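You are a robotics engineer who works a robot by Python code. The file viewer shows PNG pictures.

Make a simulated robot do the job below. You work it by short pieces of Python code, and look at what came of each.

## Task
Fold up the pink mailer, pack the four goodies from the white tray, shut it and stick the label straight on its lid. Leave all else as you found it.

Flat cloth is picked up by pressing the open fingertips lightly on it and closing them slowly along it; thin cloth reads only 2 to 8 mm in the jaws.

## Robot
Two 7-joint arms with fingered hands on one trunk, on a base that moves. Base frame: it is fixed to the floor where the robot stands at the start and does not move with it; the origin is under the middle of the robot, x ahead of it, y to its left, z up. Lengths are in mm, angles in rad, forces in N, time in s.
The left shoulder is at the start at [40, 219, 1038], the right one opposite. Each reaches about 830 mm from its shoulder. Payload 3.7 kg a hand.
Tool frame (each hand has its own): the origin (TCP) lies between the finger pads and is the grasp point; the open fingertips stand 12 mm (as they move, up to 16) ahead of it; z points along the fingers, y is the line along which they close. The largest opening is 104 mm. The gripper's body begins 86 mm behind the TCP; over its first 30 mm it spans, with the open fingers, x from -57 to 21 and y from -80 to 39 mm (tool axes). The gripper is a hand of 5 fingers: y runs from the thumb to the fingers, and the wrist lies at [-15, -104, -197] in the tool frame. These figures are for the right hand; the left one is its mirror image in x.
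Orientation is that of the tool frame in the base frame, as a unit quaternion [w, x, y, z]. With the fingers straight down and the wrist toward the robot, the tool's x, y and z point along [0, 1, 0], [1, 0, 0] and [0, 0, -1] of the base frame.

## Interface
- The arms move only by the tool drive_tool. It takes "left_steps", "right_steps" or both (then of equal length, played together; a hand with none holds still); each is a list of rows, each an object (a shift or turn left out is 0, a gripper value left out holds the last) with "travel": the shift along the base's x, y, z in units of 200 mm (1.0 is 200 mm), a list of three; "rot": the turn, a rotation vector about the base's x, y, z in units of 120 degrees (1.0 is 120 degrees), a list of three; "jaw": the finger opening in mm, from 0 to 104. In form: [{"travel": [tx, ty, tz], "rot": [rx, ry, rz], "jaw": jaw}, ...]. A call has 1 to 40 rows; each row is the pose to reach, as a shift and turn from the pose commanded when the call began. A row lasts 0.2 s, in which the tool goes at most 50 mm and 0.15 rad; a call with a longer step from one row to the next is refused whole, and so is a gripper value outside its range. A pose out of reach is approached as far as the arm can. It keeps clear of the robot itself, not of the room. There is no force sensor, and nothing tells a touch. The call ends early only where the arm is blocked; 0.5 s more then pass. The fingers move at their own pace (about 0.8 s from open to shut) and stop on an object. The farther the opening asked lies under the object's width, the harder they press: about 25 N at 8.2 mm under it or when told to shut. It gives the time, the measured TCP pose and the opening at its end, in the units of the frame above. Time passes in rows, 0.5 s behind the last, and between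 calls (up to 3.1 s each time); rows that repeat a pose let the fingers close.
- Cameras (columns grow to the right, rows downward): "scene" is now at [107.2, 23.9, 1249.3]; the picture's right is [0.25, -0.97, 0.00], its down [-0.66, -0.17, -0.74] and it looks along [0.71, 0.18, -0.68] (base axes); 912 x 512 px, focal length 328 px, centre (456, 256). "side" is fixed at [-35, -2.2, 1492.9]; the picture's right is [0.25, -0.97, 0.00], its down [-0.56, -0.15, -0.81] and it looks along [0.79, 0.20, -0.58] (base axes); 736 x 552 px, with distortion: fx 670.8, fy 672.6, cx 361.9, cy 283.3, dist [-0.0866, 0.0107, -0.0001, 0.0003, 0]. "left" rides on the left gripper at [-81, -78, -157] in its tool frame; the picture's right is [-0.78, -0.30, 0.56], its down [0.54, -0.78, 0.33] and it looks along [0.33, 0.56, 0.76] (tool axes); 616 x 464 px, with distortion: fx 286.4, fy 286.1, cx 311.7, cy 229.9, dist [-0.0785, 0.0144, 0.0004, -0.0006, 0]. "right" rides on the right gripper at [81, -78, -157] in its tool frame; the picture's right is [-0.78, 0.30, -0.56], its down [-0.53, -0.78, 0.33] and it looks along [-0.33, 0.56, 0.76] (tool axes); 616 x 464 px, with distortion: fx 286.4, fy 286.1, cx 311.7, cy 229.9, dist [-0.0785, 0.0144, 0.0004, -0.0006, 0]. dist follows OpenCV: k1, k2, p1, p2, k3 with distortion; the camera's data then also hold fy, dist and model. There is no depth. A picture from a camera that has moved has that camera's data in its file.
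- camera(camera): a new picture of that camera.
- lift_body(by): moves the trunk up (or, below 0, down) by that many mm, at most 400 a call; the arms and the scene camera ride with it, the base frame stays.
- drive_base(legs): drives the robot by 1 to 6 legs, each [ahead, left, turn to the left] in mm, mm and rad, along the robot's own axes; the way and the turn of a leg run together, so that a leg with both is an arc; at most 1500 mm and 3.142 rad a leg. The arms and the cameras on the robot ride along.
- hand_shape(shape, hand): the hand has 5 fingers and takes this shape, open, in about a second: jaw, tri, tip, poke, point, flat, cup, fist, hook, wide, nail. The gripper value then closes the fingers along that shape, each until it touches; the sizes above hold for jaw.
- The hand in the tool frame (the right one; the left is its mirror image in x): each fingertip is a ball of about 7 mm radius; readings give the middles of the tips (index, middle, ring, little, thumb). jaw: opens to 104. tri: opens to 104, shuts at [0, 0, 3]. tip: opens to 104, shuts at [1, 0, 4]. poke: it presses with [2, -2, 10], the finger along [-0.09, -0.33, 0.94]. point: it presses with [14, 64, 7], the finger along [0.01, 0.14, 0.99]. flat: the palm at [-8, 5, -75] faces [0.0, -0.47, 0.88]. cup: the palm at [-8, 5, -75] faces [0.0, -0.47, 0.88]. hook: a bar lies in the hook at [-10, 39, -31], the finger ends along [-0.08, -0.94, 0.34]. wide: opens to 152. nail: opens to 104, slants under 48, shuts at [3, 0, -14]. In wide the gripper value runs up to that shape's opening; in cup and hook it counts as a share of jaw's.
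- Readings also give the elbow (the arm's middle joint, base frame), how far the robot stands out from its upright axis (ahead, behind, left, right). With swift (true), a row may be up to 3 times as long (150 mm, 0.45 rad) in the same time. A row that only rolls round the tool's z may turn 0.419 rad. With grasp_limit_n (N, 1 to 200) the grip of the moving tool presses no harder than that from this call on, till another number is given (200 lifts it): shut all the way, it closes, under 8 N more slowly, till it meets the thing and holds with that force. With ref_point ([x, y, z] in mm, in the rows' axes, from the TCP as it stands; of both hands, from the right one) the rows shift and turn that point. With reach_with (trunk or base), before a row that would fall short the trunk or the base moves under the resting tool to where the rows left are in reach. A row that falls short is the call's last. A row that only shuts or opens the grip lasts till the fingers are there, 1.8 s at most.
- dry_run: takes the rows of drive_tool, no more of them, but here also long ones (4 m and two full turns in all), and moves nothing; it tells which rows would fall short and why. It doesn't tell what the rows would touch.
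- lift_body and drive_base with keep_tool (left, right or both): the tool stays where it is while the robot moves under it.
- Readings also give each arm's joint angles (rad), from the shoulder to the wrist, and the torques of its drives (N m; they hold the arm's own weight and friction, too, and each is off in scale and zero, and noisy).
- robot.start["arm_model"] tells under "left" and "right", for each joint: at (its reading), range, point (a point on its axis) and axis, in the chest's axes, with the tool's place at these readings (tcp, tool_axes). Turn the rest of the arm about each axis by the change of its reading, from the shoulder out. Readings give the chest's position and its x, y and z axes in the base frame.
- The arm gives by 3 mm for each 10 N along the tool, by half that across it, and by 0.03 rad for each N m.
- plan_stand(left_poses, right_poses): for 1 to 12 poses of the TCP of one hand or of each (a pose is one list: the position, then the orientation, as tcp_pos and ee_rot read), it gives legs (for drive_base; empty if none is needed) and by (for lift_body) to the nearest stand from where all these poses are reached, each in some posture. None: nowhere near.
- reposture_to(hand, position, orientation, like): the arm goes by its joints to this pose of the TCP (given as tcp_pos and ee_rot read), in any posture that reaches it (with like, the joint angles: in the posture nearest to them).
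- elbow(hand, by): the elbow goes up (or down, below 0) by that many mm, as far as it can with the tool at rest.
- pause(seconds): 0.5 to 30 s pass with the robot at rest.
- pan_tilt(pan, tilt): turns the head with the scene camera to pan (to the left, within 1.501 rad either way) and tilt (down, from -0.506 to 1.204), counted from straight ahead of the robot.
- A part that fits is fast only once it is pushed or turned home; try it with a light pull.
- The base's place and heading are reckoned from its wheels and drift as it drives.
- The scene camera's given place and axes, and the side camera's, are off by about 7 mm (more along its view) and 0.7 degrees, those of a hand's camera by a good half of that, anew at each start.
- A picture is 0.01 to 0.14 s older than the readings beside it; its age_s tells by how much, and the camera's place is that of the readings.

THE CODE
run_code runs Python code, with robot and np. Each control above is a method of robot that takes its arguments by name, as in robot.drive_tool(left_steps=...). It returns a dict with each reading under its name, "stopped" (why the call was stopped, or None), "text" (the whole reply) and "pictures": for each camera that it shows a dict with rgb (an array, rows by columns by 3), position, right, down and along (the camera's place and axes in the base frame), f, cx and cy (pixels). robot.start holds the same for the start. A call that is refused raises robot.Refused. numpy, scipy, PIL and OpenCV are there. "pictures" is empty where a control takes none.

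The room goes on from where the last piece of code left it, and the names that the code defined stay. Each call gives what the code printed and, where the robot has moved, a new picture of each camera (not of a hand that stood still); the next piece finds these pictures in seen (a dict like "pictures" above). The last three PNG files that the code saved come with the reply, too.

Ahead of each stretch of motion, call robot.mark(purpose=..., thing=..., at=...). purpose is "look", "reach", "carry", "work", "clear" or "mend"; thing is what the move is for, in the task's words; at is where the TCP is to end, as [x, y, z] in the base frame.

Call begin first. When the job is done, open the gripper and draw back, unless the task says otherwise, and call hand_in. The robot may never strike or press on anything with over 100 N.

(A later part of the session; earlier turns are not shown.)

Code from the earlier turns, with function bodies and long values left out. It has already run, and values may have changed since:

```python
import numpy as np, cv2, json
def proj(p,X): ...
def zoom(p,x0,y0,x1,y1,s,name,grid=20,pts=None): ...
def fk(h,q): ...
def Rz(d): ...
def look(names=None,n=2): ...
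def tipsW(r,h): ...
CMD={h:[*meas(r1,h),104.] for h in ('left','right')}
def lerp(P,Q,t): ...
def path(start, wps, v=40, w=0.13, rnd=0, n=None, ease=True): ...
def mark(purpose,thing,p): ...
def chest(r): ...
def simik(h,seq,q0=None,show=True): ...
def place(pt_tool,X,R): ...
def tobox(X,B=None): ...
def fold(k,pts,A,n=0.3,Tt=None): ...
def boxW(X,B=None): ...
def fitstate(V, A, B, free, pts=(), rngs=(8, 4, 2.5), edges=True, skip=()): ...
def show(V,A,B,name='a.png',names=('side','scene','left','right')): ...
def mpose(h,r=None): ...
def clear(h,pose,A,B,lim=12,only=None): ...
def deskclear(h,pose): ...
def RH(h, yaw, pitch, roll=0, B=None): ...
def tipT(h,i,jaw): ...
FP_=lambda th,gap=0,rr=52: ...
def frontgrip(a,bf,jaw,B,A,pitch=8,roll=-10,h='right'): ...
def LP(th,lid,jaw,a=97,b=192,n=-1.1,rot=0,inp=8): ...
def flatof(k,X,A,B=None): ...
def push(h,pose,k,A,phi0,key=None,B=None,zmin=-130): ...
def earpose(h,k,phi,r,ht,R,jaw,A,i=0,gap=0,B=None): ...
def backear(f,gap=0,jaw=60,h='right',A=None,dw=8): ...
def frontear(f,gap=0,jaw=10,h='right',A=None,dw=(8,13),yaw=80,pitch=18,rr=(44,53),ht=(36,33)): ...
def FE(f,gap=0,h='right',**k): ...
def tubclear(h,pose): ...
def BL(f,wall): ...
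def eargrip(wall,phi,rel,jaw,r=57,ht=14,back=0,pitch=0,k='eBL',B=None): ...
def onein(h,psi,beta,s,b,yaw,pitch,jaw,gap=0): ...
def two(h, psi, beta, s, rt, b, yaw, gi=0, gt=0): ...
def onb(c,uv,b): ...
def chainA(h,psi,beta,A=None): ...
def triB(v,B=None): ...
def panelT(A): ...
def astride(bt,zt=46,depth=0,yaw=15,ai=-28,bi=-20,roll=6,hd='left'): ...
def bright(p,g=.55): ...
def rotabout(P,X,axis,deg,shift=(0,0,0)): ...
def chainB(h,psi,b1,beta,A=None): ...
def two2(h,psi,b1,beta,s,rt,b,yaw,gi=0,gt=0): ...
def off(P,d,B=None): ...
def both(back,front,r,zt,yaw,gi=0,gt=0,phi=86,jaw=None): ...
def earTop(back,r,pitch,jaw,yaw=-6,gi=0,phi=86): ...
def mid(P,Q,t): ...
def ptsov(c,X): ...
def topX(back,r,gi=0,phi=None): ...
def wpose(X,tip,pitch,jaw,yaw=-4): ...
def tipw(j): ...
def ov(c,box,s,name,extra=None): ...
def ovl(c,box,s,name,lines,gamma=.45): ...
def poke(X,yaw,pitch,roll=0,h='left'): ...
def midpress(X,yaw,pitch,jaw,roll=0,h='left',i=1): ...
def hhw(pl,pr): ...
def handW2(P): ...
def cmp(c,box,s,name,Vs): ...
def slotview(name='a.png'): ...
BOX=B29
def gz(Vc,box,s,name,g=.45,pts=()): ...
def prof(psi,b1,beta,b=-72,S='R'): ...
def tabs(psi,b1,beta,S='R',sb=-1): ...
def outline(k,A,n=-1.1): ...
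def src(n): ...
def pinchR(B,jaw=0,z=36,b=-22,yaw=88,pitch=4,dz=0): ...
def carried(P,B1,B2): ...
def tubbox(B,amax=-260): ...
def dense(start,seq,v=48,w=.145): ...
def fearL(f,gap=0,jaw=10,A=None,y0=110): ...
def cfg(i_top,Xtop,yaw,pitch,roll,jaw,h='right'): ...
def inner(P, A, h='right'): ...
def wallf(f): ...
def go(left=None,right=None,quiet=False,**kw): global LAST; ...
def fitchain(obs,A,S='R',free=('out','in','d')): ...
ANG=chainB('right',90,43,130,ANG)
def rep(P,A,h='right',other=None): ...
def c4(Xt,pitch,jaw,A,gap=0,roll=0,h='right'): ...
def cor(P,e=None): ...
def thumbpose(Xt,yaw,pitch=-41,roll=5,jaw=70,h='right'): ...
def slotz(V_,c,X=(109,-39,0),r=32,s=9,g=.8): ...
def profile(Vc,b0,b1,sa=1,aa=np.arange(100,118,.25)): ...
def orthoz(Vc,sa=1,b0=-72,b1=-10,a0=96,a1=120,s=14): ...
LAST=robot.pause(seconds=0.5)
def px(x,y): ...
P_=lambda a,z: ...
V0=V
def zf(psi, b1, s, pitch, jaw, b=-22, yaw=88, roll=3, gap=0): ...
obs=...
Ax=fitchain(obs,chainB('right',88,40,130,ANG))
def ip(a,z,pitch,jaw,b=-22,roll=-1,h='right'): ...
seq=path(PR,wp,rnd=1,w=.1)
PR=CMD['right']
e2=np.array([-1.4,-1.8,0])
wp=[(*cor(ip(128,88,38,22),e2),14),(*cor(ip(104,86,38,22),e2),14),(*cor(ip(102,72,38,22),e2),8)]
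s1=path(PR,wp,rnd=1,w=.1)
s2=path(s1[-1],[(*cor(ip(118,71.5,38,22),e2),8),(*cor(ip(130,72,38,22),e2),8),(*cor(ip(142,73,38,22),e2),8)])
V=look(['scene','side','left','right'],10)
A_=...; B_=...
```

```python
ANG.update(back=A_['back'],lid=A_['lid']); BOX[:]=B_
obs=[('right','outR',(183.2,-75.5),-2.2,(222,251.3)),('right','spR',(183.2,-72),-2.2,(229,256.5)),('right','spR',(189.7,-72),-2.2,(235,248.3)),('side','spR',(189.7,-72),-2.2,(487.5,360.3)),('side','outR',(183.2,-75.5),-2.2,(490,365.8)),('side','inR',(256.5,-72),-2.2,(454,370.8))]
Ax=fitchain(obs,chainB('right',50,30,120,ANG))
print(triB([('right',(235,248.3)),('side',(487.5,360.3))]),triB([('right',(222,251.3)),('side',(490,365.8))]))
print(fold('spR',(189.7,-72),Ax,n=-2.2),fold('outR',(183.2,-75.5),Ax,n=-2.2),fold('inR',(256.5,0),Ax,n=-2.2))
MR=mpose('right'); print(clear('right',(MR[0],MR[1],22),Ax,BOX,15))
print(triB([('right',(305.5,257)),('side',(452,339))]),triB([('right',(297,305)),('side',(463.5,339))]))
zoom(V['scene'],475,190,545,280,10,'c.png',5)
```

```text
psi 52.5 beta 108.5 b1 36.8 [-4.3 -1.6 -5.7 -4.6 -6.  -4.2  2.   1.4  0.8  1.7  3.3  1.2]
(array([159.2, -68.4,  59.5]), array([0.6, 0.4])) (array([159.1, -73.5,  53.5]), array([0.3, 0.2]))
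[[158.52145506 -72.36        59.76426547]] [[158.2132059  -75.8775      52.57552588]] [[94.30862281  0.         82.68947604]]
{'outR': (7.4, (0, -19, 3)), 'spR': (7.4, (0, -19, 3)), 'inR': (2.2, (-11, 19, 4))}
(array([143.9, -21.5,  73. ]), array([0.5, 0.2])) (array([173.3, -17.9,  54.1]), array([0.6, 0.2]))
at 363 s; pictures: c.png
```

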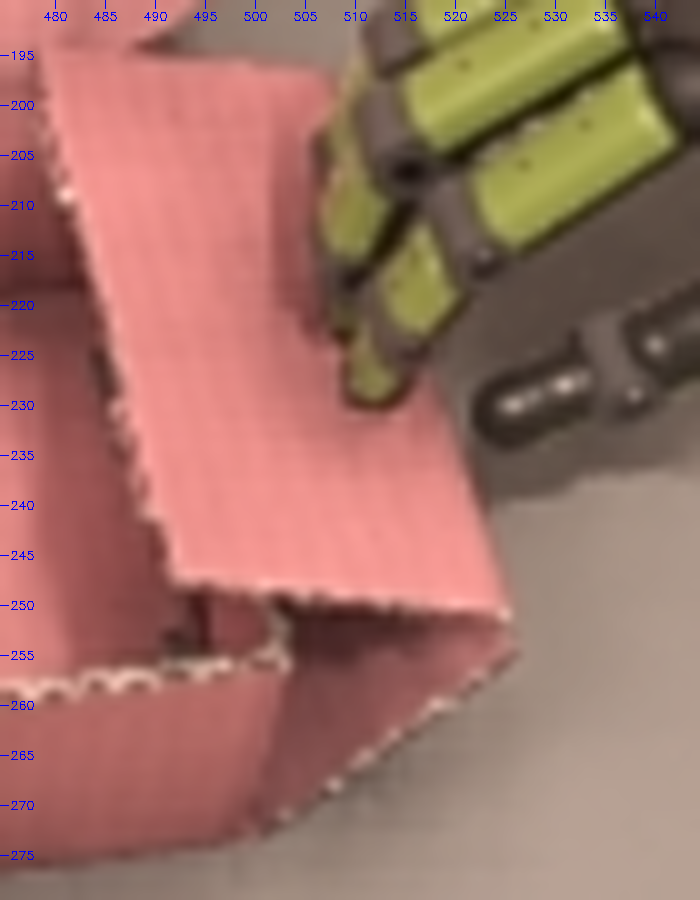

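```python
V=look(['scene','side','left','right'],16)
print(triB([('scene',(491.7,247.3)),('side',(453.7,371.2))]),triB([('scene',(525,250.7)),('side',(487.5,360.5)),('right',(235,248.3))]),triB([('scene',(502.8,255.2)),('side',(468.3,377))]))
zoom(V['right'],200,150,340,270,7,'a.png',10)
zoom(V['left'],476,0,616,200,5,'b.png',10)
```

```text
(array([ 92.4, -68.6,  82.4]), array([0.1, 0.1])) (array([157.9, -68.3,  59.2]), array([0.6, 0.9, 0.9])) (array([112.6, -76.2,  65.3]), array([0.2, 0.2]))
at 363 s; pictures: a.png, b.png
```

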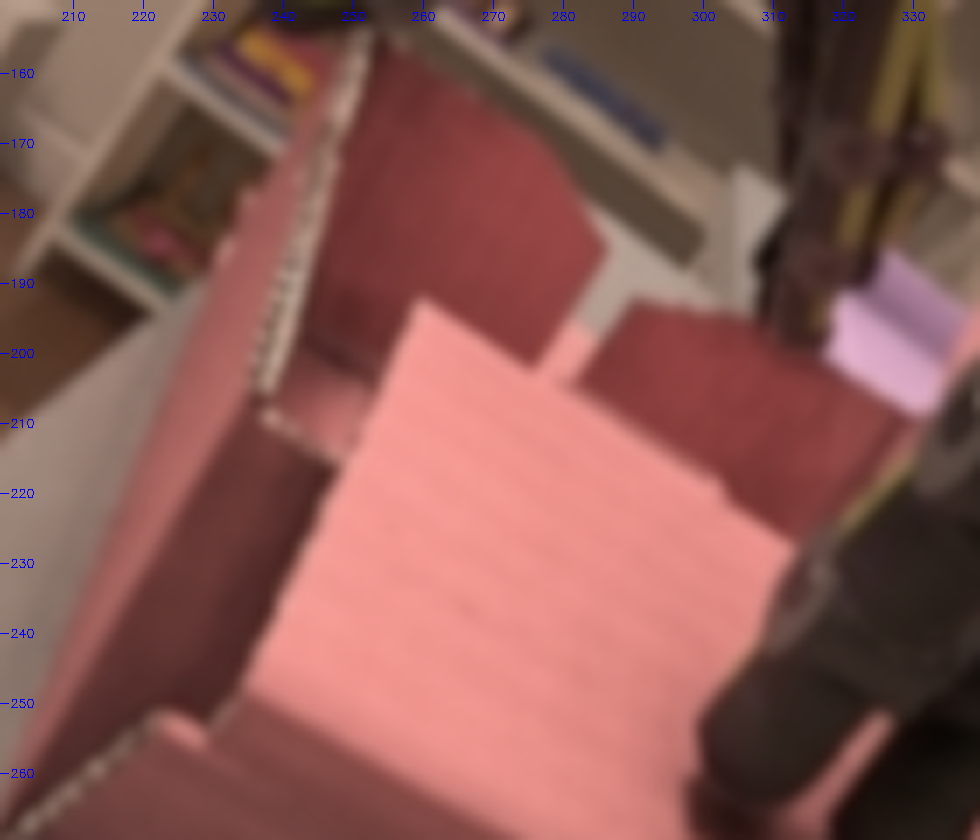

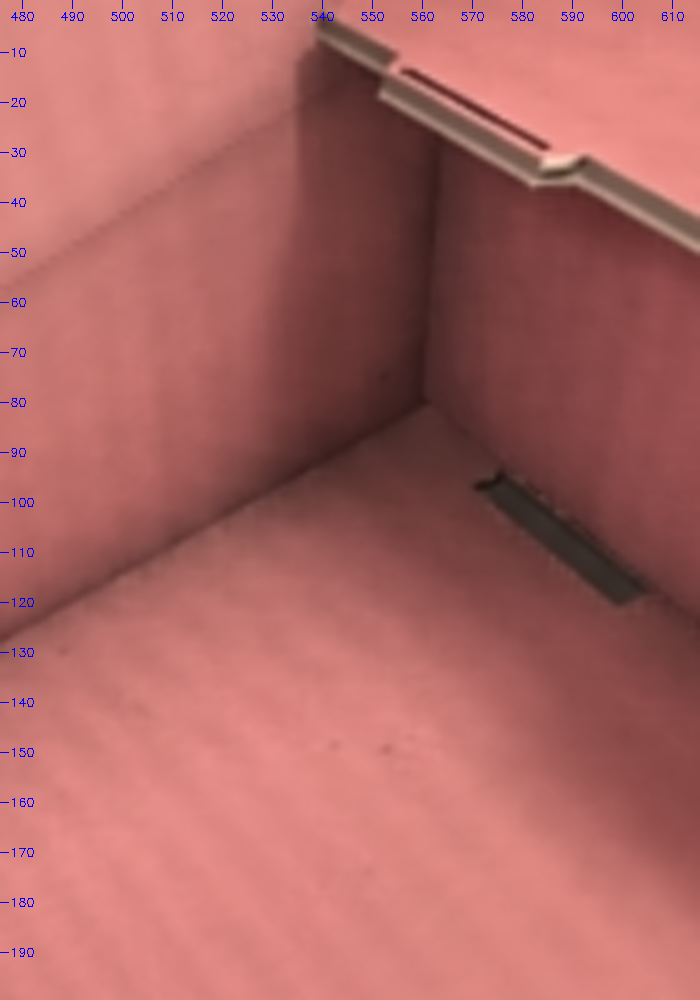

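```python
PR=CMD['right']; e2=np.array([-2.,-1.,-1.5])
Z0=cor(ip(141,78,48,9),e2)
seq=[lerp(PR,Z0,t) for t in (.2,.5,.8,1,1)]; seq=[(p,R,9) for p,R,j in seq]
for P in seq: print([tobox(P[0]+P[1]@tipT('right',i,P[2])).round(0)[[0,2]].tolist() for i in (0,4)])
o=simik('right',seq); print(deskclear('right',Z0))
mark('mend','pink mailer: sharpen the outer crease of the right wall',Z0[0])
go(right=seq)
V=look(['scene','side','left','right'],10)
print(tobox(tipsW(LAST,'right')).round(1))
zoom(V['right'],180,200,360,350,5,'a.png',10)
zoom(V['side'],420,320,510,410,10,'c.png',5)
zoom(V['scene'],475,190,545,280,10,'b.png',5)
```

```text
[[144.0, 71.0], [162.0, 56.0]]
[[142.0, 73.0], [160.0, 58.0]]
[[140.0, 75.0], [157.0, 59.0]]
[[139.0, 76.0], [155.0, 60.0]]
[[139.0, 76.0], [155.0, 60.0]]
right max err 0.0 0.000 min margin 0.39 at row 4 [ 0.77  0.41 -0.47  0.91  2.09 -1.61 -1.58] end [ 0.77  0.41 -0.47  0.91  2.09 -1.61 -1.58]
(53.7, (0, -27, -17))
left p [-138.3   48.9   65.3] err [0.3 0.2 7.4] rot err [1.6 0.3 0.1] gap 102.8 q [ 1.08  0.67 -1.35  2.14  0.46 -1.72  1.57]
   tips [[-5.7, 60.0, 1.6], [11.2, 62.1, 3.1], [26.9, 61.4, 0.2], [43.6, 57.7, -20.2], [-0.3, -65.2, -3.1]] tq [6.29, 1.2, 1.71, -0.32, 1.06, -0.04, 0.03]
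right p [111.5  98.5  72.5] err [3.4 1.4 1.9] rot err [-0.1  0.2  0.1] gap 7.2 q [ 0.8   0.46 -0.59  0.91  2.2  -1.58 -1.61]
   tips [[6.1, 11.7, 3.8], [-10.6, 10.8, 4.0], [-27.8, 12.5, 0.1], [-42.8, 13.6, -12.0], [0.0, -12.0, 3.3]] tq [17.8, 2.51, 1.94, 3.12, 1.55, 0.31, 0.05]
t 364.2 stopped None chest [213.2, -249.1, 1208.2]
[[142.5 -21.9  78.8]
 [143.3  -5.2  77.7]
 [145.4  12.   81.4]
 [154.   26.9  90.1]
 [158.8 -16.4  61.4]]
at 364 s; pictures: scene, right, side, a.png, c.png, b.png
```

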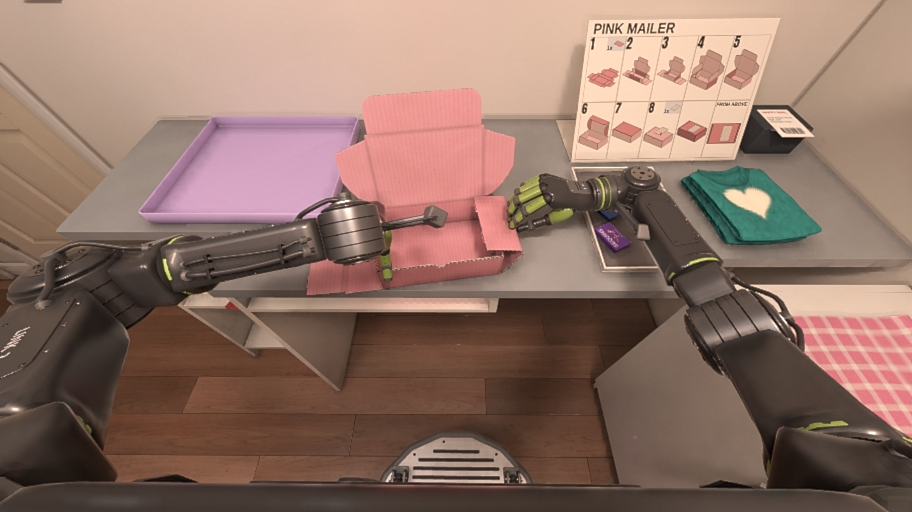

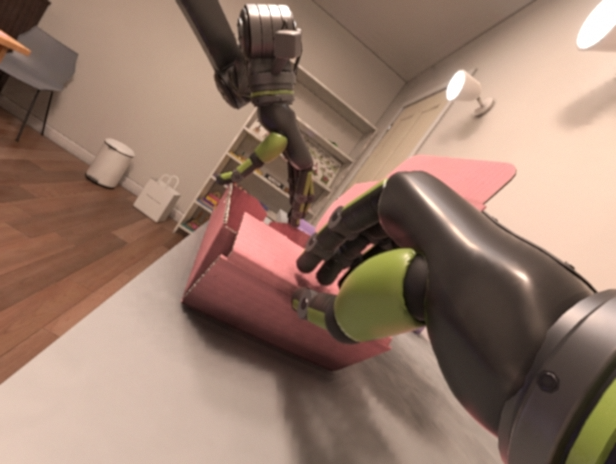

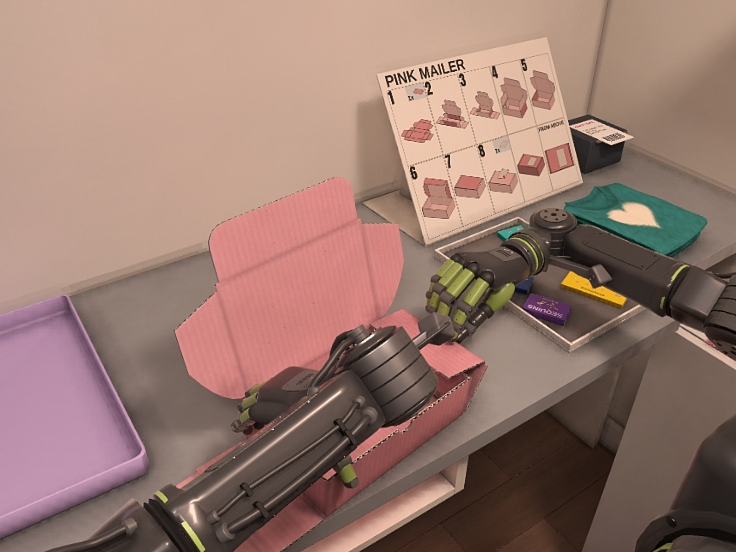

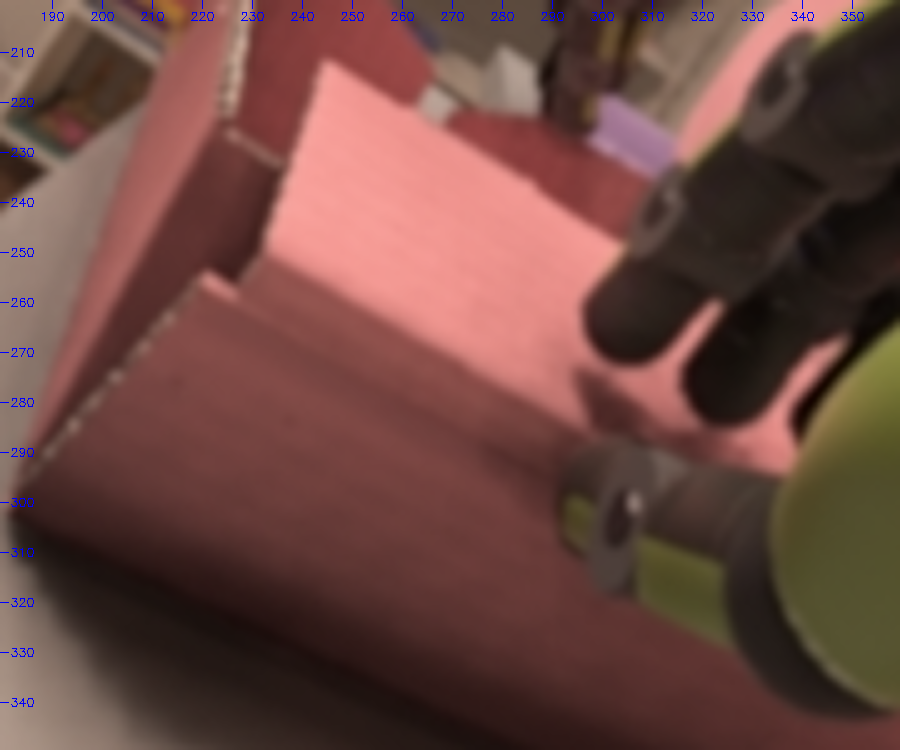

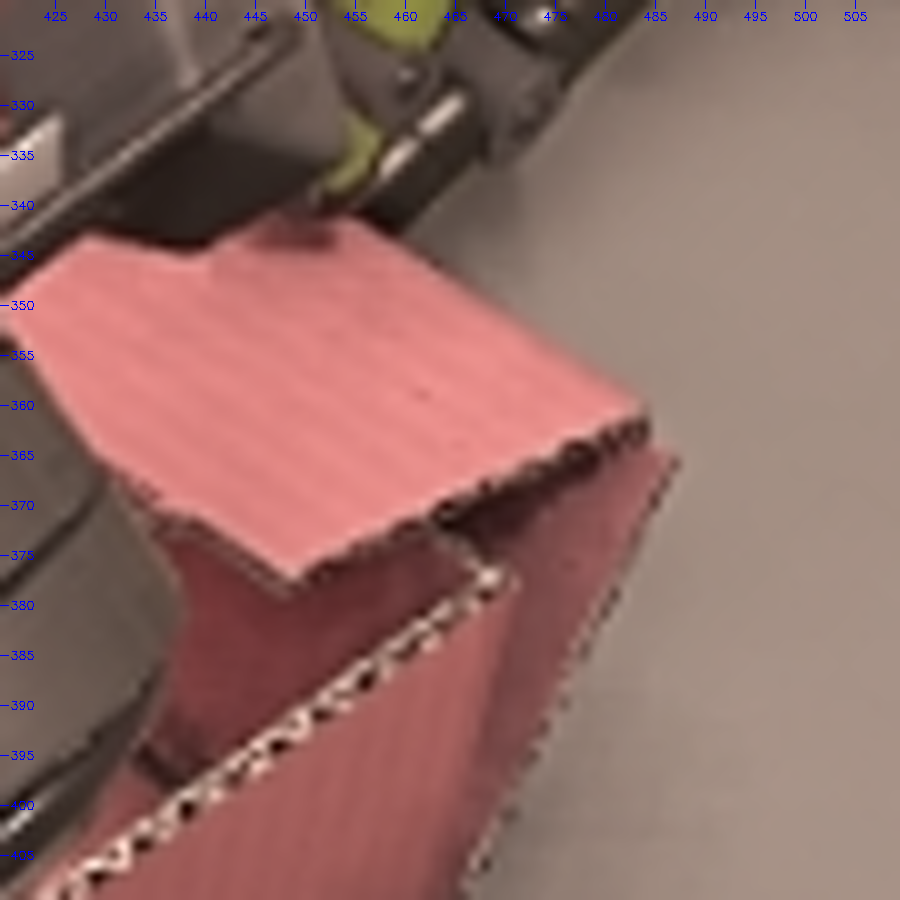

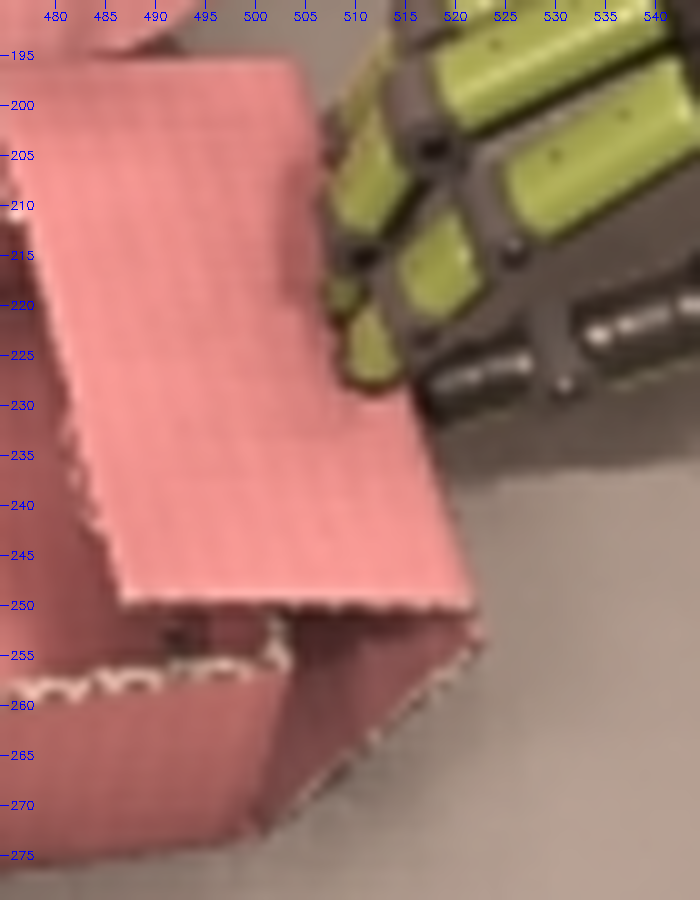

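```python
print('crease',triB([('right',(232.8,250)),('side',(484,360)),('scene',(521.7,249.8))]))
print('outer top',triB([('right',(220.8,253.8)),('side',(487,365.3))]))
print('edge',triB([('right',(244.5,211.5)),('side',(448.5,377)),('scene',(486.8,249.5))]))
print('index',triB([('right',(306.5,262)),('scene',(511.5,225.2))]), proj(V['right'],tipsW(LAST,'right')[[0,1,4]]).round(1))
print(tobox(V['right']['position']))
```

```text
crease (array([150.2, -69.1,  64.8]), array([0.4, 0.5, 0.3]))
outer top (array([151.6, -74. ,  59.2]), array([0.1, 0.1]))
edge (array([ 84.6, -67.4,  76.7]), array([0.3, 0.5, 0.4]))
index (array([140.3, -20.7,  79.7]), array([0.6, 0.2])) [[304.4 263.5]
 [322.4 276.3]
 [300.9 298.7]]
[319.24976442 -99.76661241 119.54452496]
at 364 s; pictures: none, as the robot has not moved
```

```python
e3=np.array([-3.2,-1.,-2.2])
seq=[cor(ip(*a),e3) for a in [(143.5,77,48,6),(143.4,73.4,48,6),(141,70.6,47,6),(138.5,68,45,12),(136.2,65.7,43,18),(134.4,63.6,41,22)]]
mark('mend','pink mailer: sharpen the outer crease of the right wall',seq[-1][0])
go(right=seq)
V=look(['scene','side','left','right'],10)
A_,B_=fitstate(V,ANG,BOX,['front','back','lid','x','y','yaw'],skip=('eFR','eBR','eBL','spR','inR','outR','eFL'),rngs=(8,4,2.5))
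print(tobox(tipsW(LAST,'right'),B_).round(1))
zoom(V['right'],180,200,360,350,5,'a.png',10)
zoom(V['side'],420,320,510,410,10,'c.png',5)
zoom(V['scene'],475,190,545,280,10,'b.png',5)
```

```text
left p [-138.6   48.5   65. ] err [ 0.  -0.2  7.1] rot err [1.7 0.3 0.2] gap 106.1 q [ 1.08  0.67 -1.35  2.14  0.46 -1.72  1.57]
   tips [[-5.7, 60.0, 1.6], [11.2, 62.1, 3.1], [26.9, 61.4, 0.2], [43.6, 57.7, -20.2], [0.0, -60.8, 1.1]] tq [6.45, 0.4, 1.5, 0.15, 1.04, -0.02, 0.06]
right p [109.8  97.3  62.3] err [3.9 0.6 9.8] rot err [ 0.6  1.2 -0.5] gap 26.0 q [ 0.8   0.48 -0.62  0.97  2.13 -1.52 -1.57]
   tips [[6.7, 20.4, 4.0], [-11.4, 23.2, 4.0], [-27.7, 18.7, 0.2], [-42.2, 19.8, -12.4], [-1.1, -18.7, 2.7]] tq [9.83, 1.46, -1.3, 1.93, -2.4, 0.27, -0.03]
t 365.9 stopped None chest [211.0, -250.6, 1207.4]
fit {'front': 85.4, 'back': 91.2, 'lid': -15.6, 'x': -42.5, 'y': 92.7, 'yaw': 8.5} {'dustR': 64, 'tuck': 132, 'inL': 34, 'dustL': 73, 'front': 24} pts 
[[133.3 -23.9  73. ]
 [131.8  -5.8  74.9]
 [138.2  10.3  74.7]
 [146.3  24.6  84.8]
 [163.4 -17.1  47.8]]
at 366 s; pictures: scene, right, left, side, a.png, c.png, b.png
```

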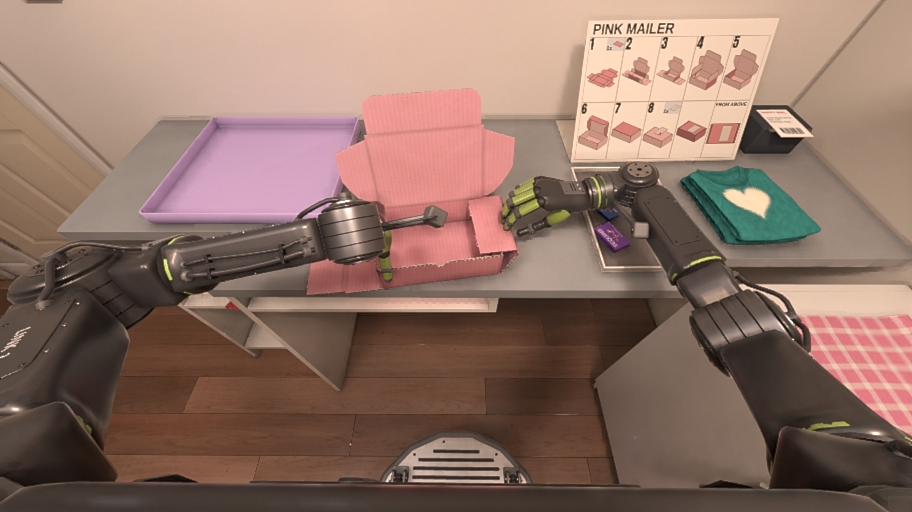

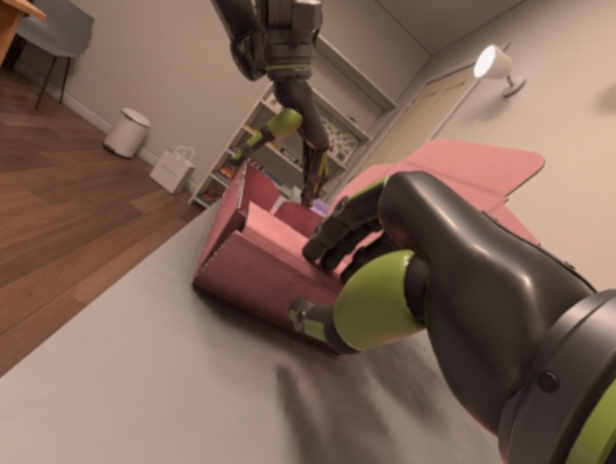

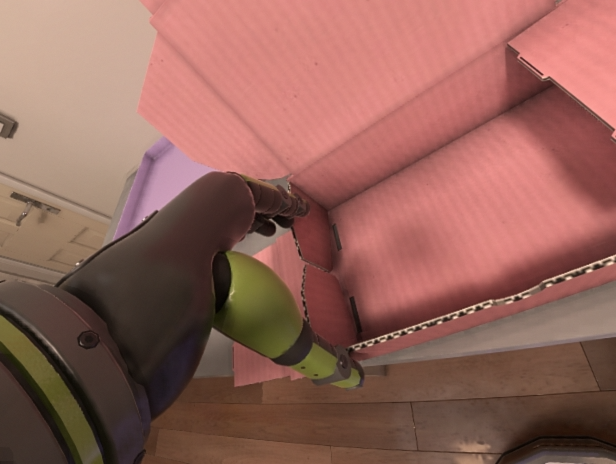

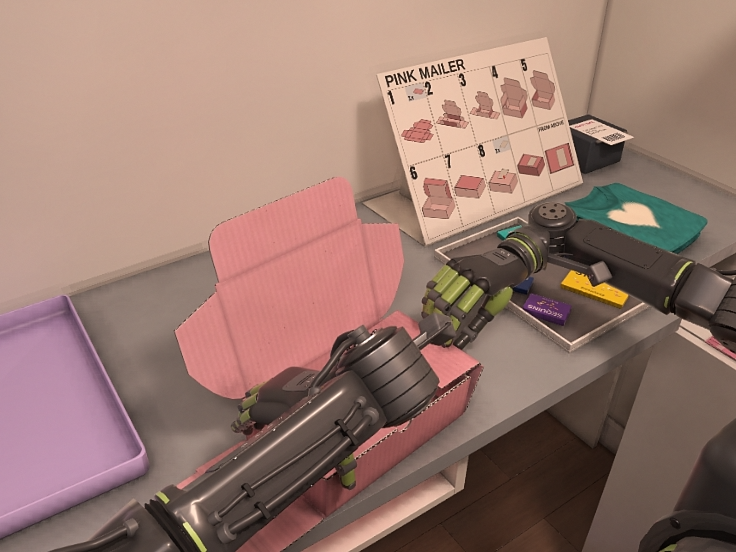

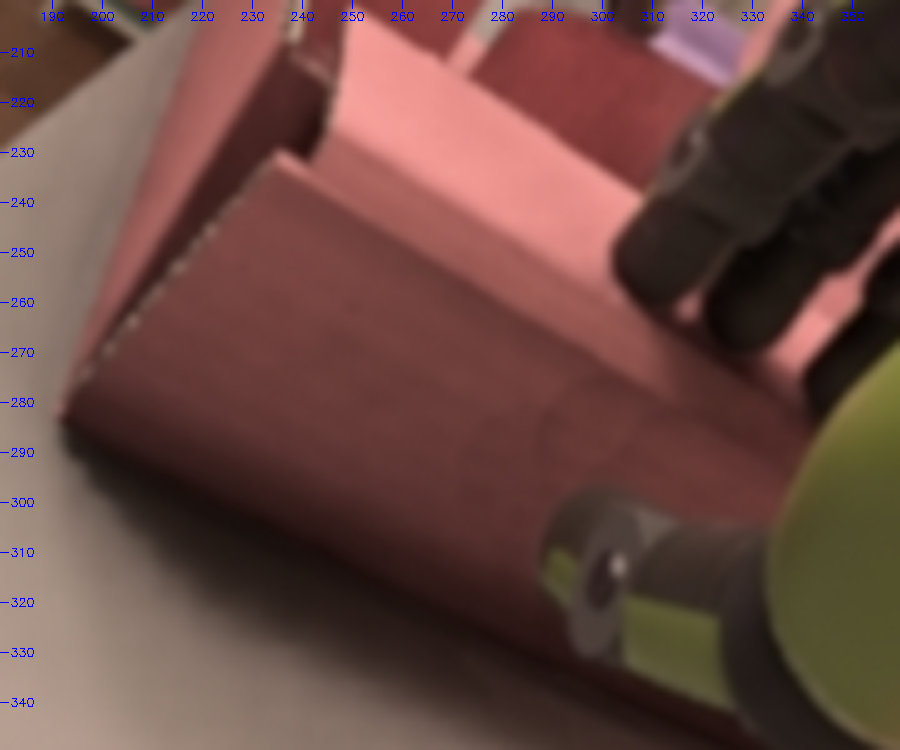

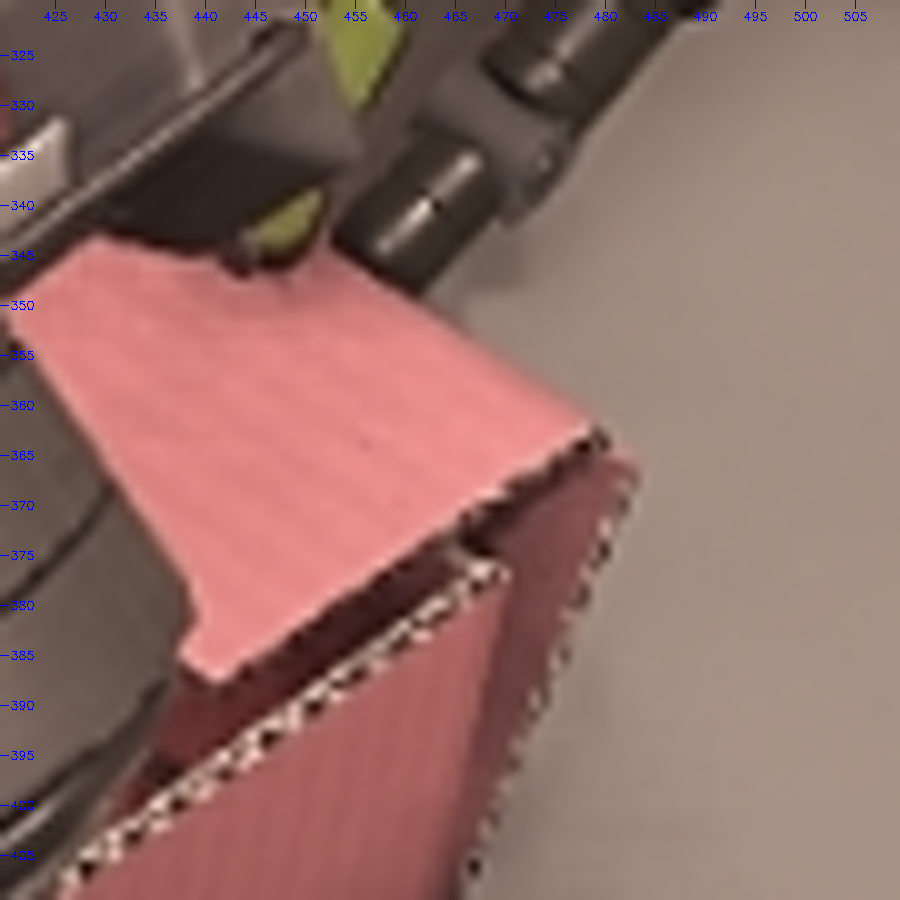

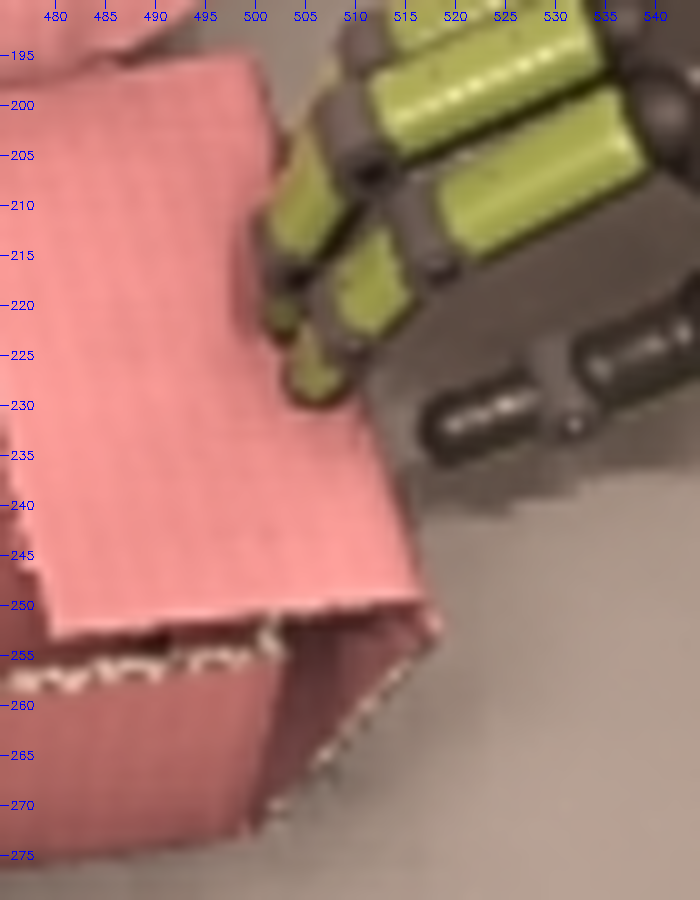

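```python
C_=triB([('right',(246,225.3)),('side',(479.3,361.8)),('scene',(516.5,249))]); print('crease',C_)
O_=triB([('right',(235.2,229.7)),('side',(483,366.2)),('scene',(518.5,252))]); print('outer top',O_)
print('edge',triB([('side',(441,387.5)),('scene',(479.7,253))]))
print('ear root',triB([('side',(468,376.3)),('scene',(502.5,254.8))]))
print('index',triB([('right',(310,252)),('scene',(506,226.8)),('side',(447.5,341.5))]), proj(V['right'],tipsW(LAST,'right')[[0,1,4]]).round(1))
print(LAST['right_joint torques'])
```

```text
crease (array([140.3, -69.4,  68.3]), array([0.5, 0.4, 0.3]))
outer top (array([143.3, -73.7,  63. ]), array([0.5, 0.4, 0.4]))
edge (array([ 72.1, -68.3,  68.6]), array([0.3, 0.2]))
ear root (array([112.7, -75.8,  65.7]), array([0.5, 0.4]))
index (array([132.9, -20.9,  74.5]), array([1.2, 1.1, 1.5])) [[306.7 251.1]
 [327.3 260.5]
 [298.8 307.1]]
[9.83, 1.46, -1.3, 1.93, -2.4, 0.27, -0.03]
at 366 s; pictures: none, as the robot has not moved
```

```python
zoom(V0['right'],235,330,285,375,18,'a.png',5)
zoom(V0['side'],448,355,482,389,26,'c.png',2)
zoom(V0['scene'],488,238,516,266,30,'b.png',2)
```

```text
at 366 s; pictures: a.png, c.png, b.png
```

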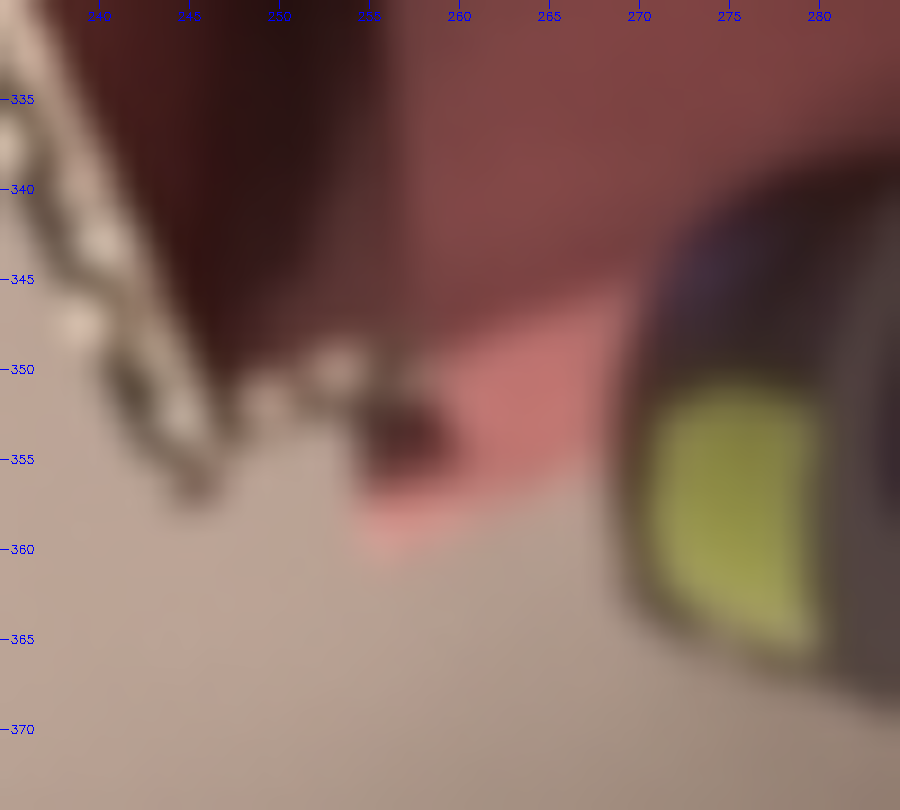

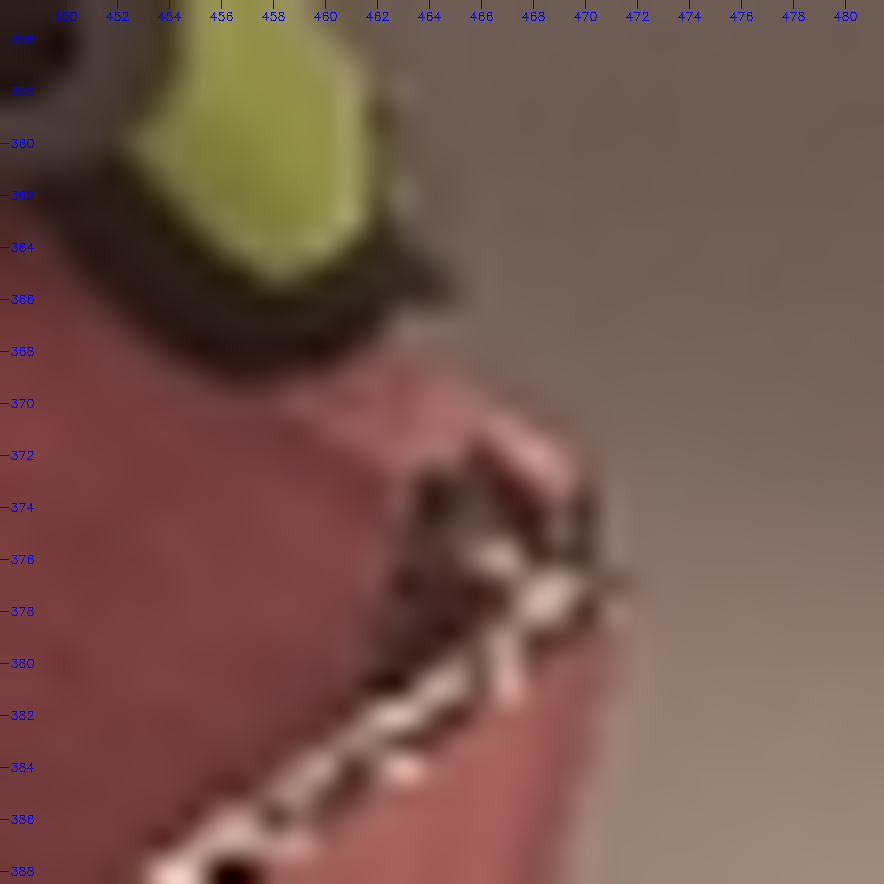

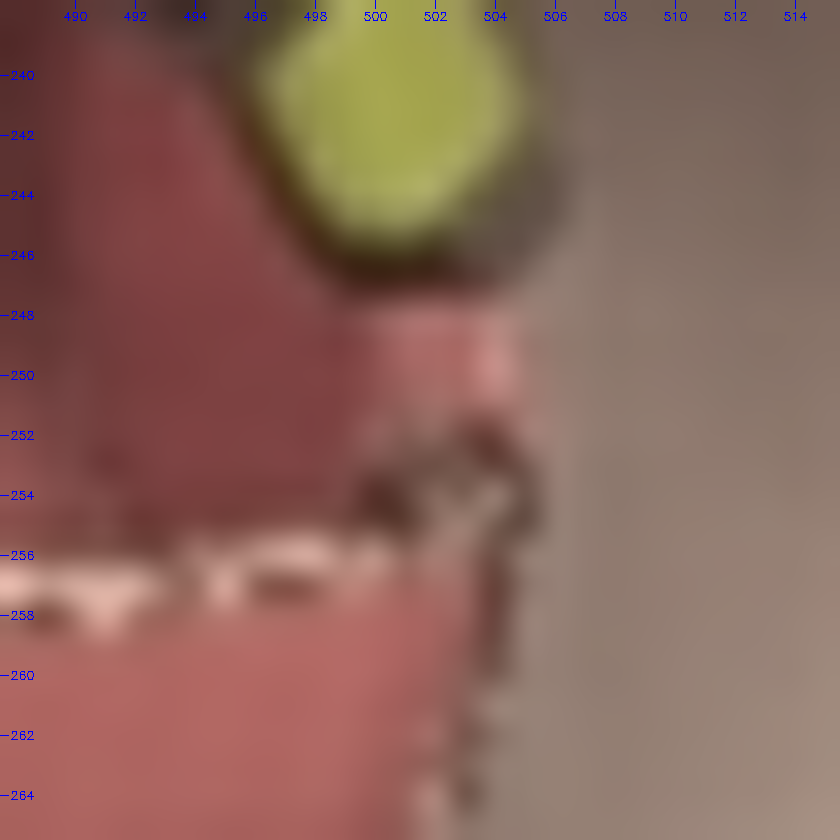

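```python
Vn=V; V=V0
print(triB([('right',(257.8,349)),('side',(462.7,372.3)),('scene',(499.7,251.7))]))
print(triB([('right',(254.8,360.2)),('side',(469.8,372.8)),('scene',(505,252))]))
print(triB([('right',(260.5,355.8)),('side',(466,370.7))]))
print('front wall corner',triB([('right',(246,356)),('side',(469.5,377.3))]))
V=Vn
```

```text
(array([107.4, -70.6,  70.8]), array([0.9, 1.2, 0.8]))
(array([115.8, -74.4,  69.7]), array([0.9, 0.5, 0.4]))
(array([113.6, -70.4,  70.6]), array([1.2, 0.5]))
front wall corner (array([111.5, -78.5,  67.6]), array([0.1, 0.1]))
at 366 s; pictures: none, as the robot has not moved
```

```python
Vb=V
seq=[cor(ip(*a),e3) for a in [(134,59.5,39,22),(133,55,37,22)]]
mark('mend','pink mailer: sharpen the outer crease of the right wall',seq[-1][0])
go(right=seq)
V=look(['scene','side','left','right'],10)
A_,B_=fitstate(V,ANG,BOX,['front','back','lid','x','y','yaw'],skip=('eFR','eBR','eBL','spR','inR','outR','eFL'),rngs=(8,4,2.5))
print(tobox(tipsW(LAST,'right'),B_).round(1))
zoom(V['right'],180,180,360,330,5,'a.png',10)
zoom(V['side'],420,320,510,410,10,'c.png',5)
zoom(V['scene'],475,190,545,280,10,'b.png',5)
```

```text
left p [-138.4   48.5   65.6] err [ 0.3 -0.2  7.7] rot err [1.6 0.2 0.2] gap 106.8 q [ 1.08  0.67 -1.35  2.13  0.46 -1.72  1.57]
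   tips [[-5.7, 60.0, 1.6], [11.2, 62.1, 3.1], [26.9, 61.4, 0.2], [43.6, 57.7, -20.2], [0.0, -60.8, 1.1]] tq [7.22, 1.13, 1.98, 1.21, 1.16, -0.08, -0.05]
right p [108.   98.4  65.1] err [ 2.9  1.8 20. ] rot err [ 0.6  2.4 -0.2] gap 23.4 q [ 0.83  0.5  -0.67  1.    2.12 -1.49 -1.55]
   tips [[6.4, 18.8, 3.5], [-11.1, 22.1, 5.2], [-27.7, 18.7, 0.2], [-42.2, 19.8, -12.4], [-1.1, -18.7, 2.7]] tq [3.52, 2.25, -3.33, -0.23, -6.31, 0.65, -0.3]
t 366.9 stopped None chest [211.5, -251.5, 1208.5]
fit {'front': 85.3, 'back': 91.7, 'lid': -16.4, 'x': -42.5, 'y': 92.7, 'yaw': 8.6} {'dustR': 63, 'tuck': 132, 'inL': 37, 'dustL': 78, 'front': 27} pts 
[[132.7 -22.7  74.3]
 [129.6  -5.1  75.1]
 [135.9  11.3  76.8]
 [143.5  25.6  87.3]
 [162.5 -16.1  51.2]]
at 367 s; pictures: scene, side, a.png, c.png, b.png
```

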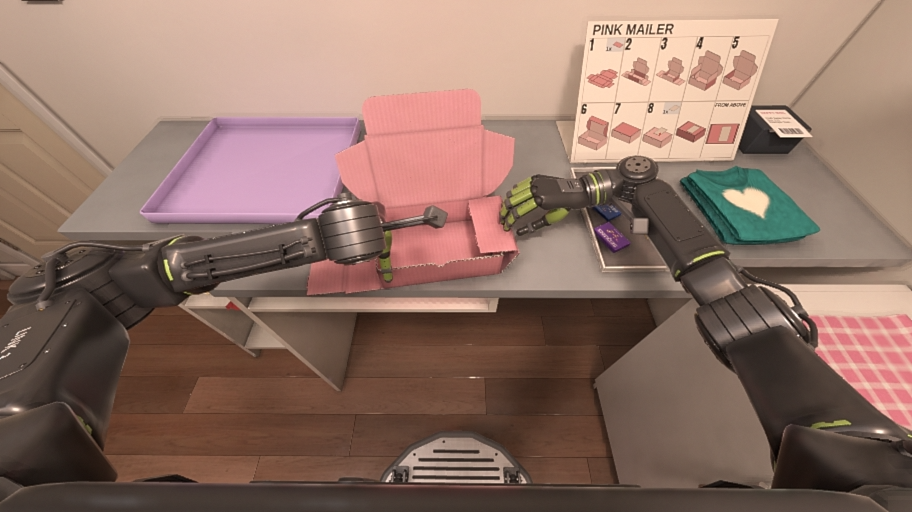

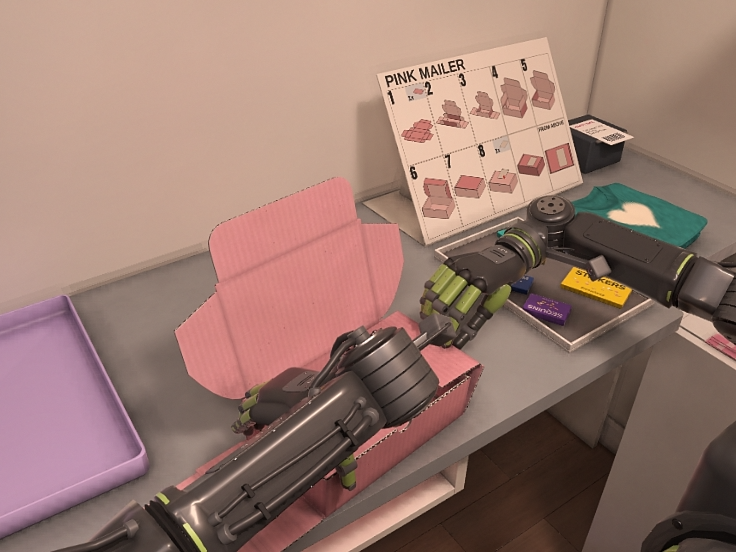

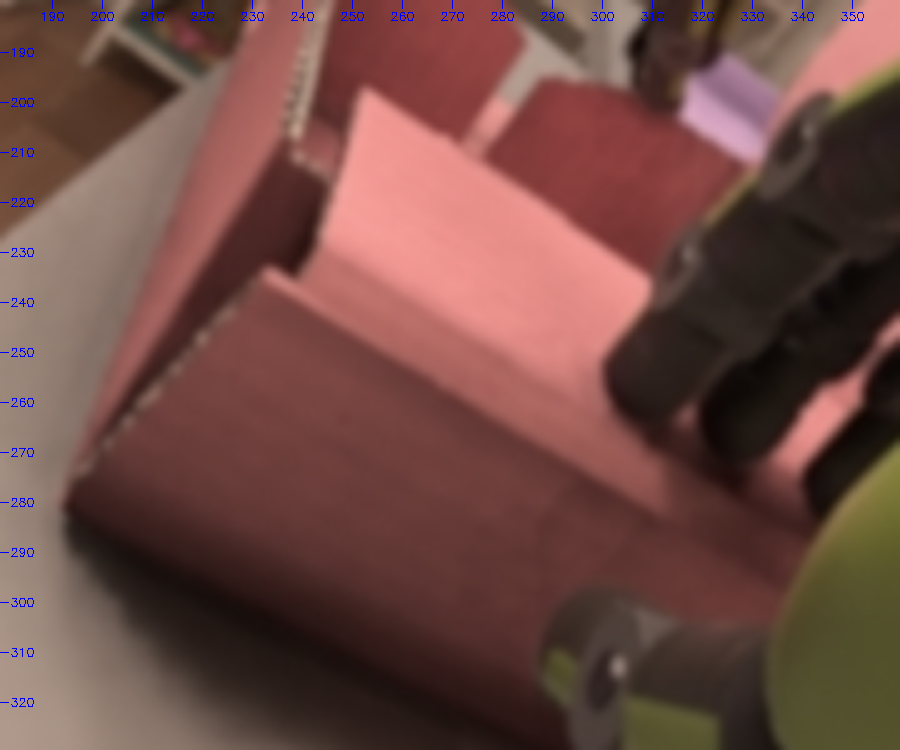

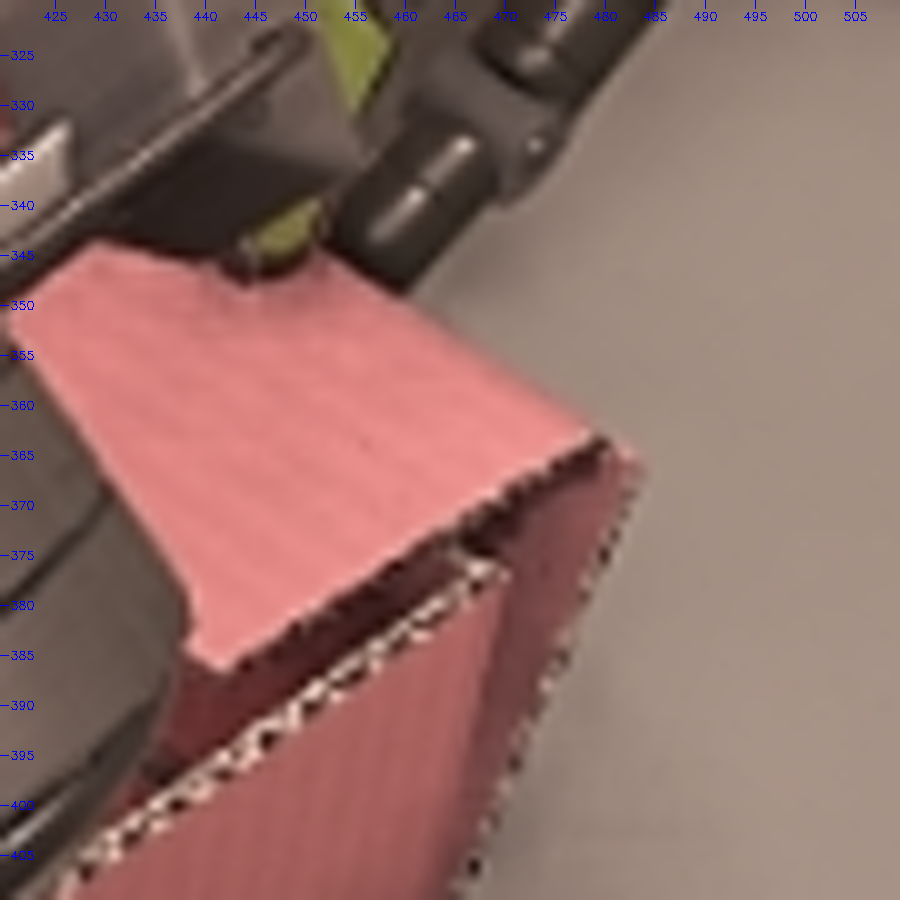

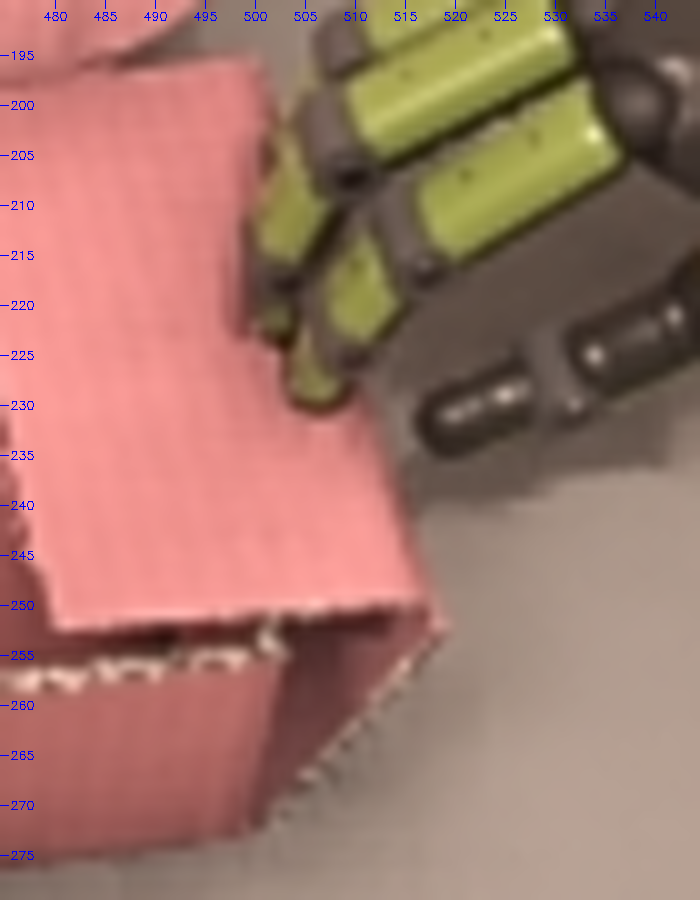

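```python
def force(h,tq0,tq1,X,q=None):
    cp,cR=chest(LAST); q=np.array(LAST[h+'_joint angles'] if q is None else q); pp,RR,pts,axs=fk(h,q)
    pts=pts@cR.T+cp; axs=axs@cR.T; J=np.cross(axs,(X-pts)/1000)
    d=np.array(tq0)-np.array(tq1); w=1/np.array([1.5,1.5,1,1,.4,.3,.2])
    F=np.linalg.lstsq(J*w[:,None],d*w,rcond=None)[0]
    return (Rz(BOX[1]).T@F).round(1),(J@F-d).round(1)
X=tipsW(LAST,'right')[:2].mean(0)
t0=[17.8,2.51,1.94,3.12,1.55,0.31,0.05]
print(force('right',t0,[9.83,1.46,-1.3,1.93,-2.4,0.27,-0.03],X),force('right',t0,LAST['right_joint torques'],X))
q4=[1.25,0.14,-1.29,1.14,1.14,-1.74,0.13]; X4=boxW((112,-60,75)).ravel(); t4=[20.0,0.08,3.13,1.65,-0.41,0.06,0.09]
for t in ([13.41,1.02,0.56,0.65,-0.54,0.24,0.17],[11.24,-1.17,0.84,1.37,-0.04,1.95,0.49],[16.12,0.43,1.15,0.92,-0.71,0.28,0.05],[19.88,2.75,2.38,1.08,-1.18,-0.59,0.1]): print(force('right',t4,t,X4,q4))
```

```text
(array([ 2.8, -0.1, 15.7]), array([-0.5, -0.9,  1.9,  1.5, -0.6, -0. ,  0.1])) (array([ 1.6, -2.2, 30. ]), array([-0.7, -2. ,  3.8,  2.8, -1.2, -0.1,  0. ]))
(array([-2.2,  4.1, 12. ]), array([-0.5, -0.5,  0.3, -0. , -0.2, -0. ,  0. ]))
(array([ 4.2,  1.5, 17.4]), array([-0.8,  0.1,  0.7,  0.2, -0. , -0. , -0. ]))
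(array([-1.8,  1.6,  8. ]), array([-0.1, -0.8, -0.1,  0.1, -0.1, -0. , -0. ]))
(array([-4.2,  0.8,  0.7]), array([ 0.2,  0.6, -0.1,  0.1, -0.3, -0.1,  0.3]))
at 367 s; pictures: none, as the robot has not moved
```

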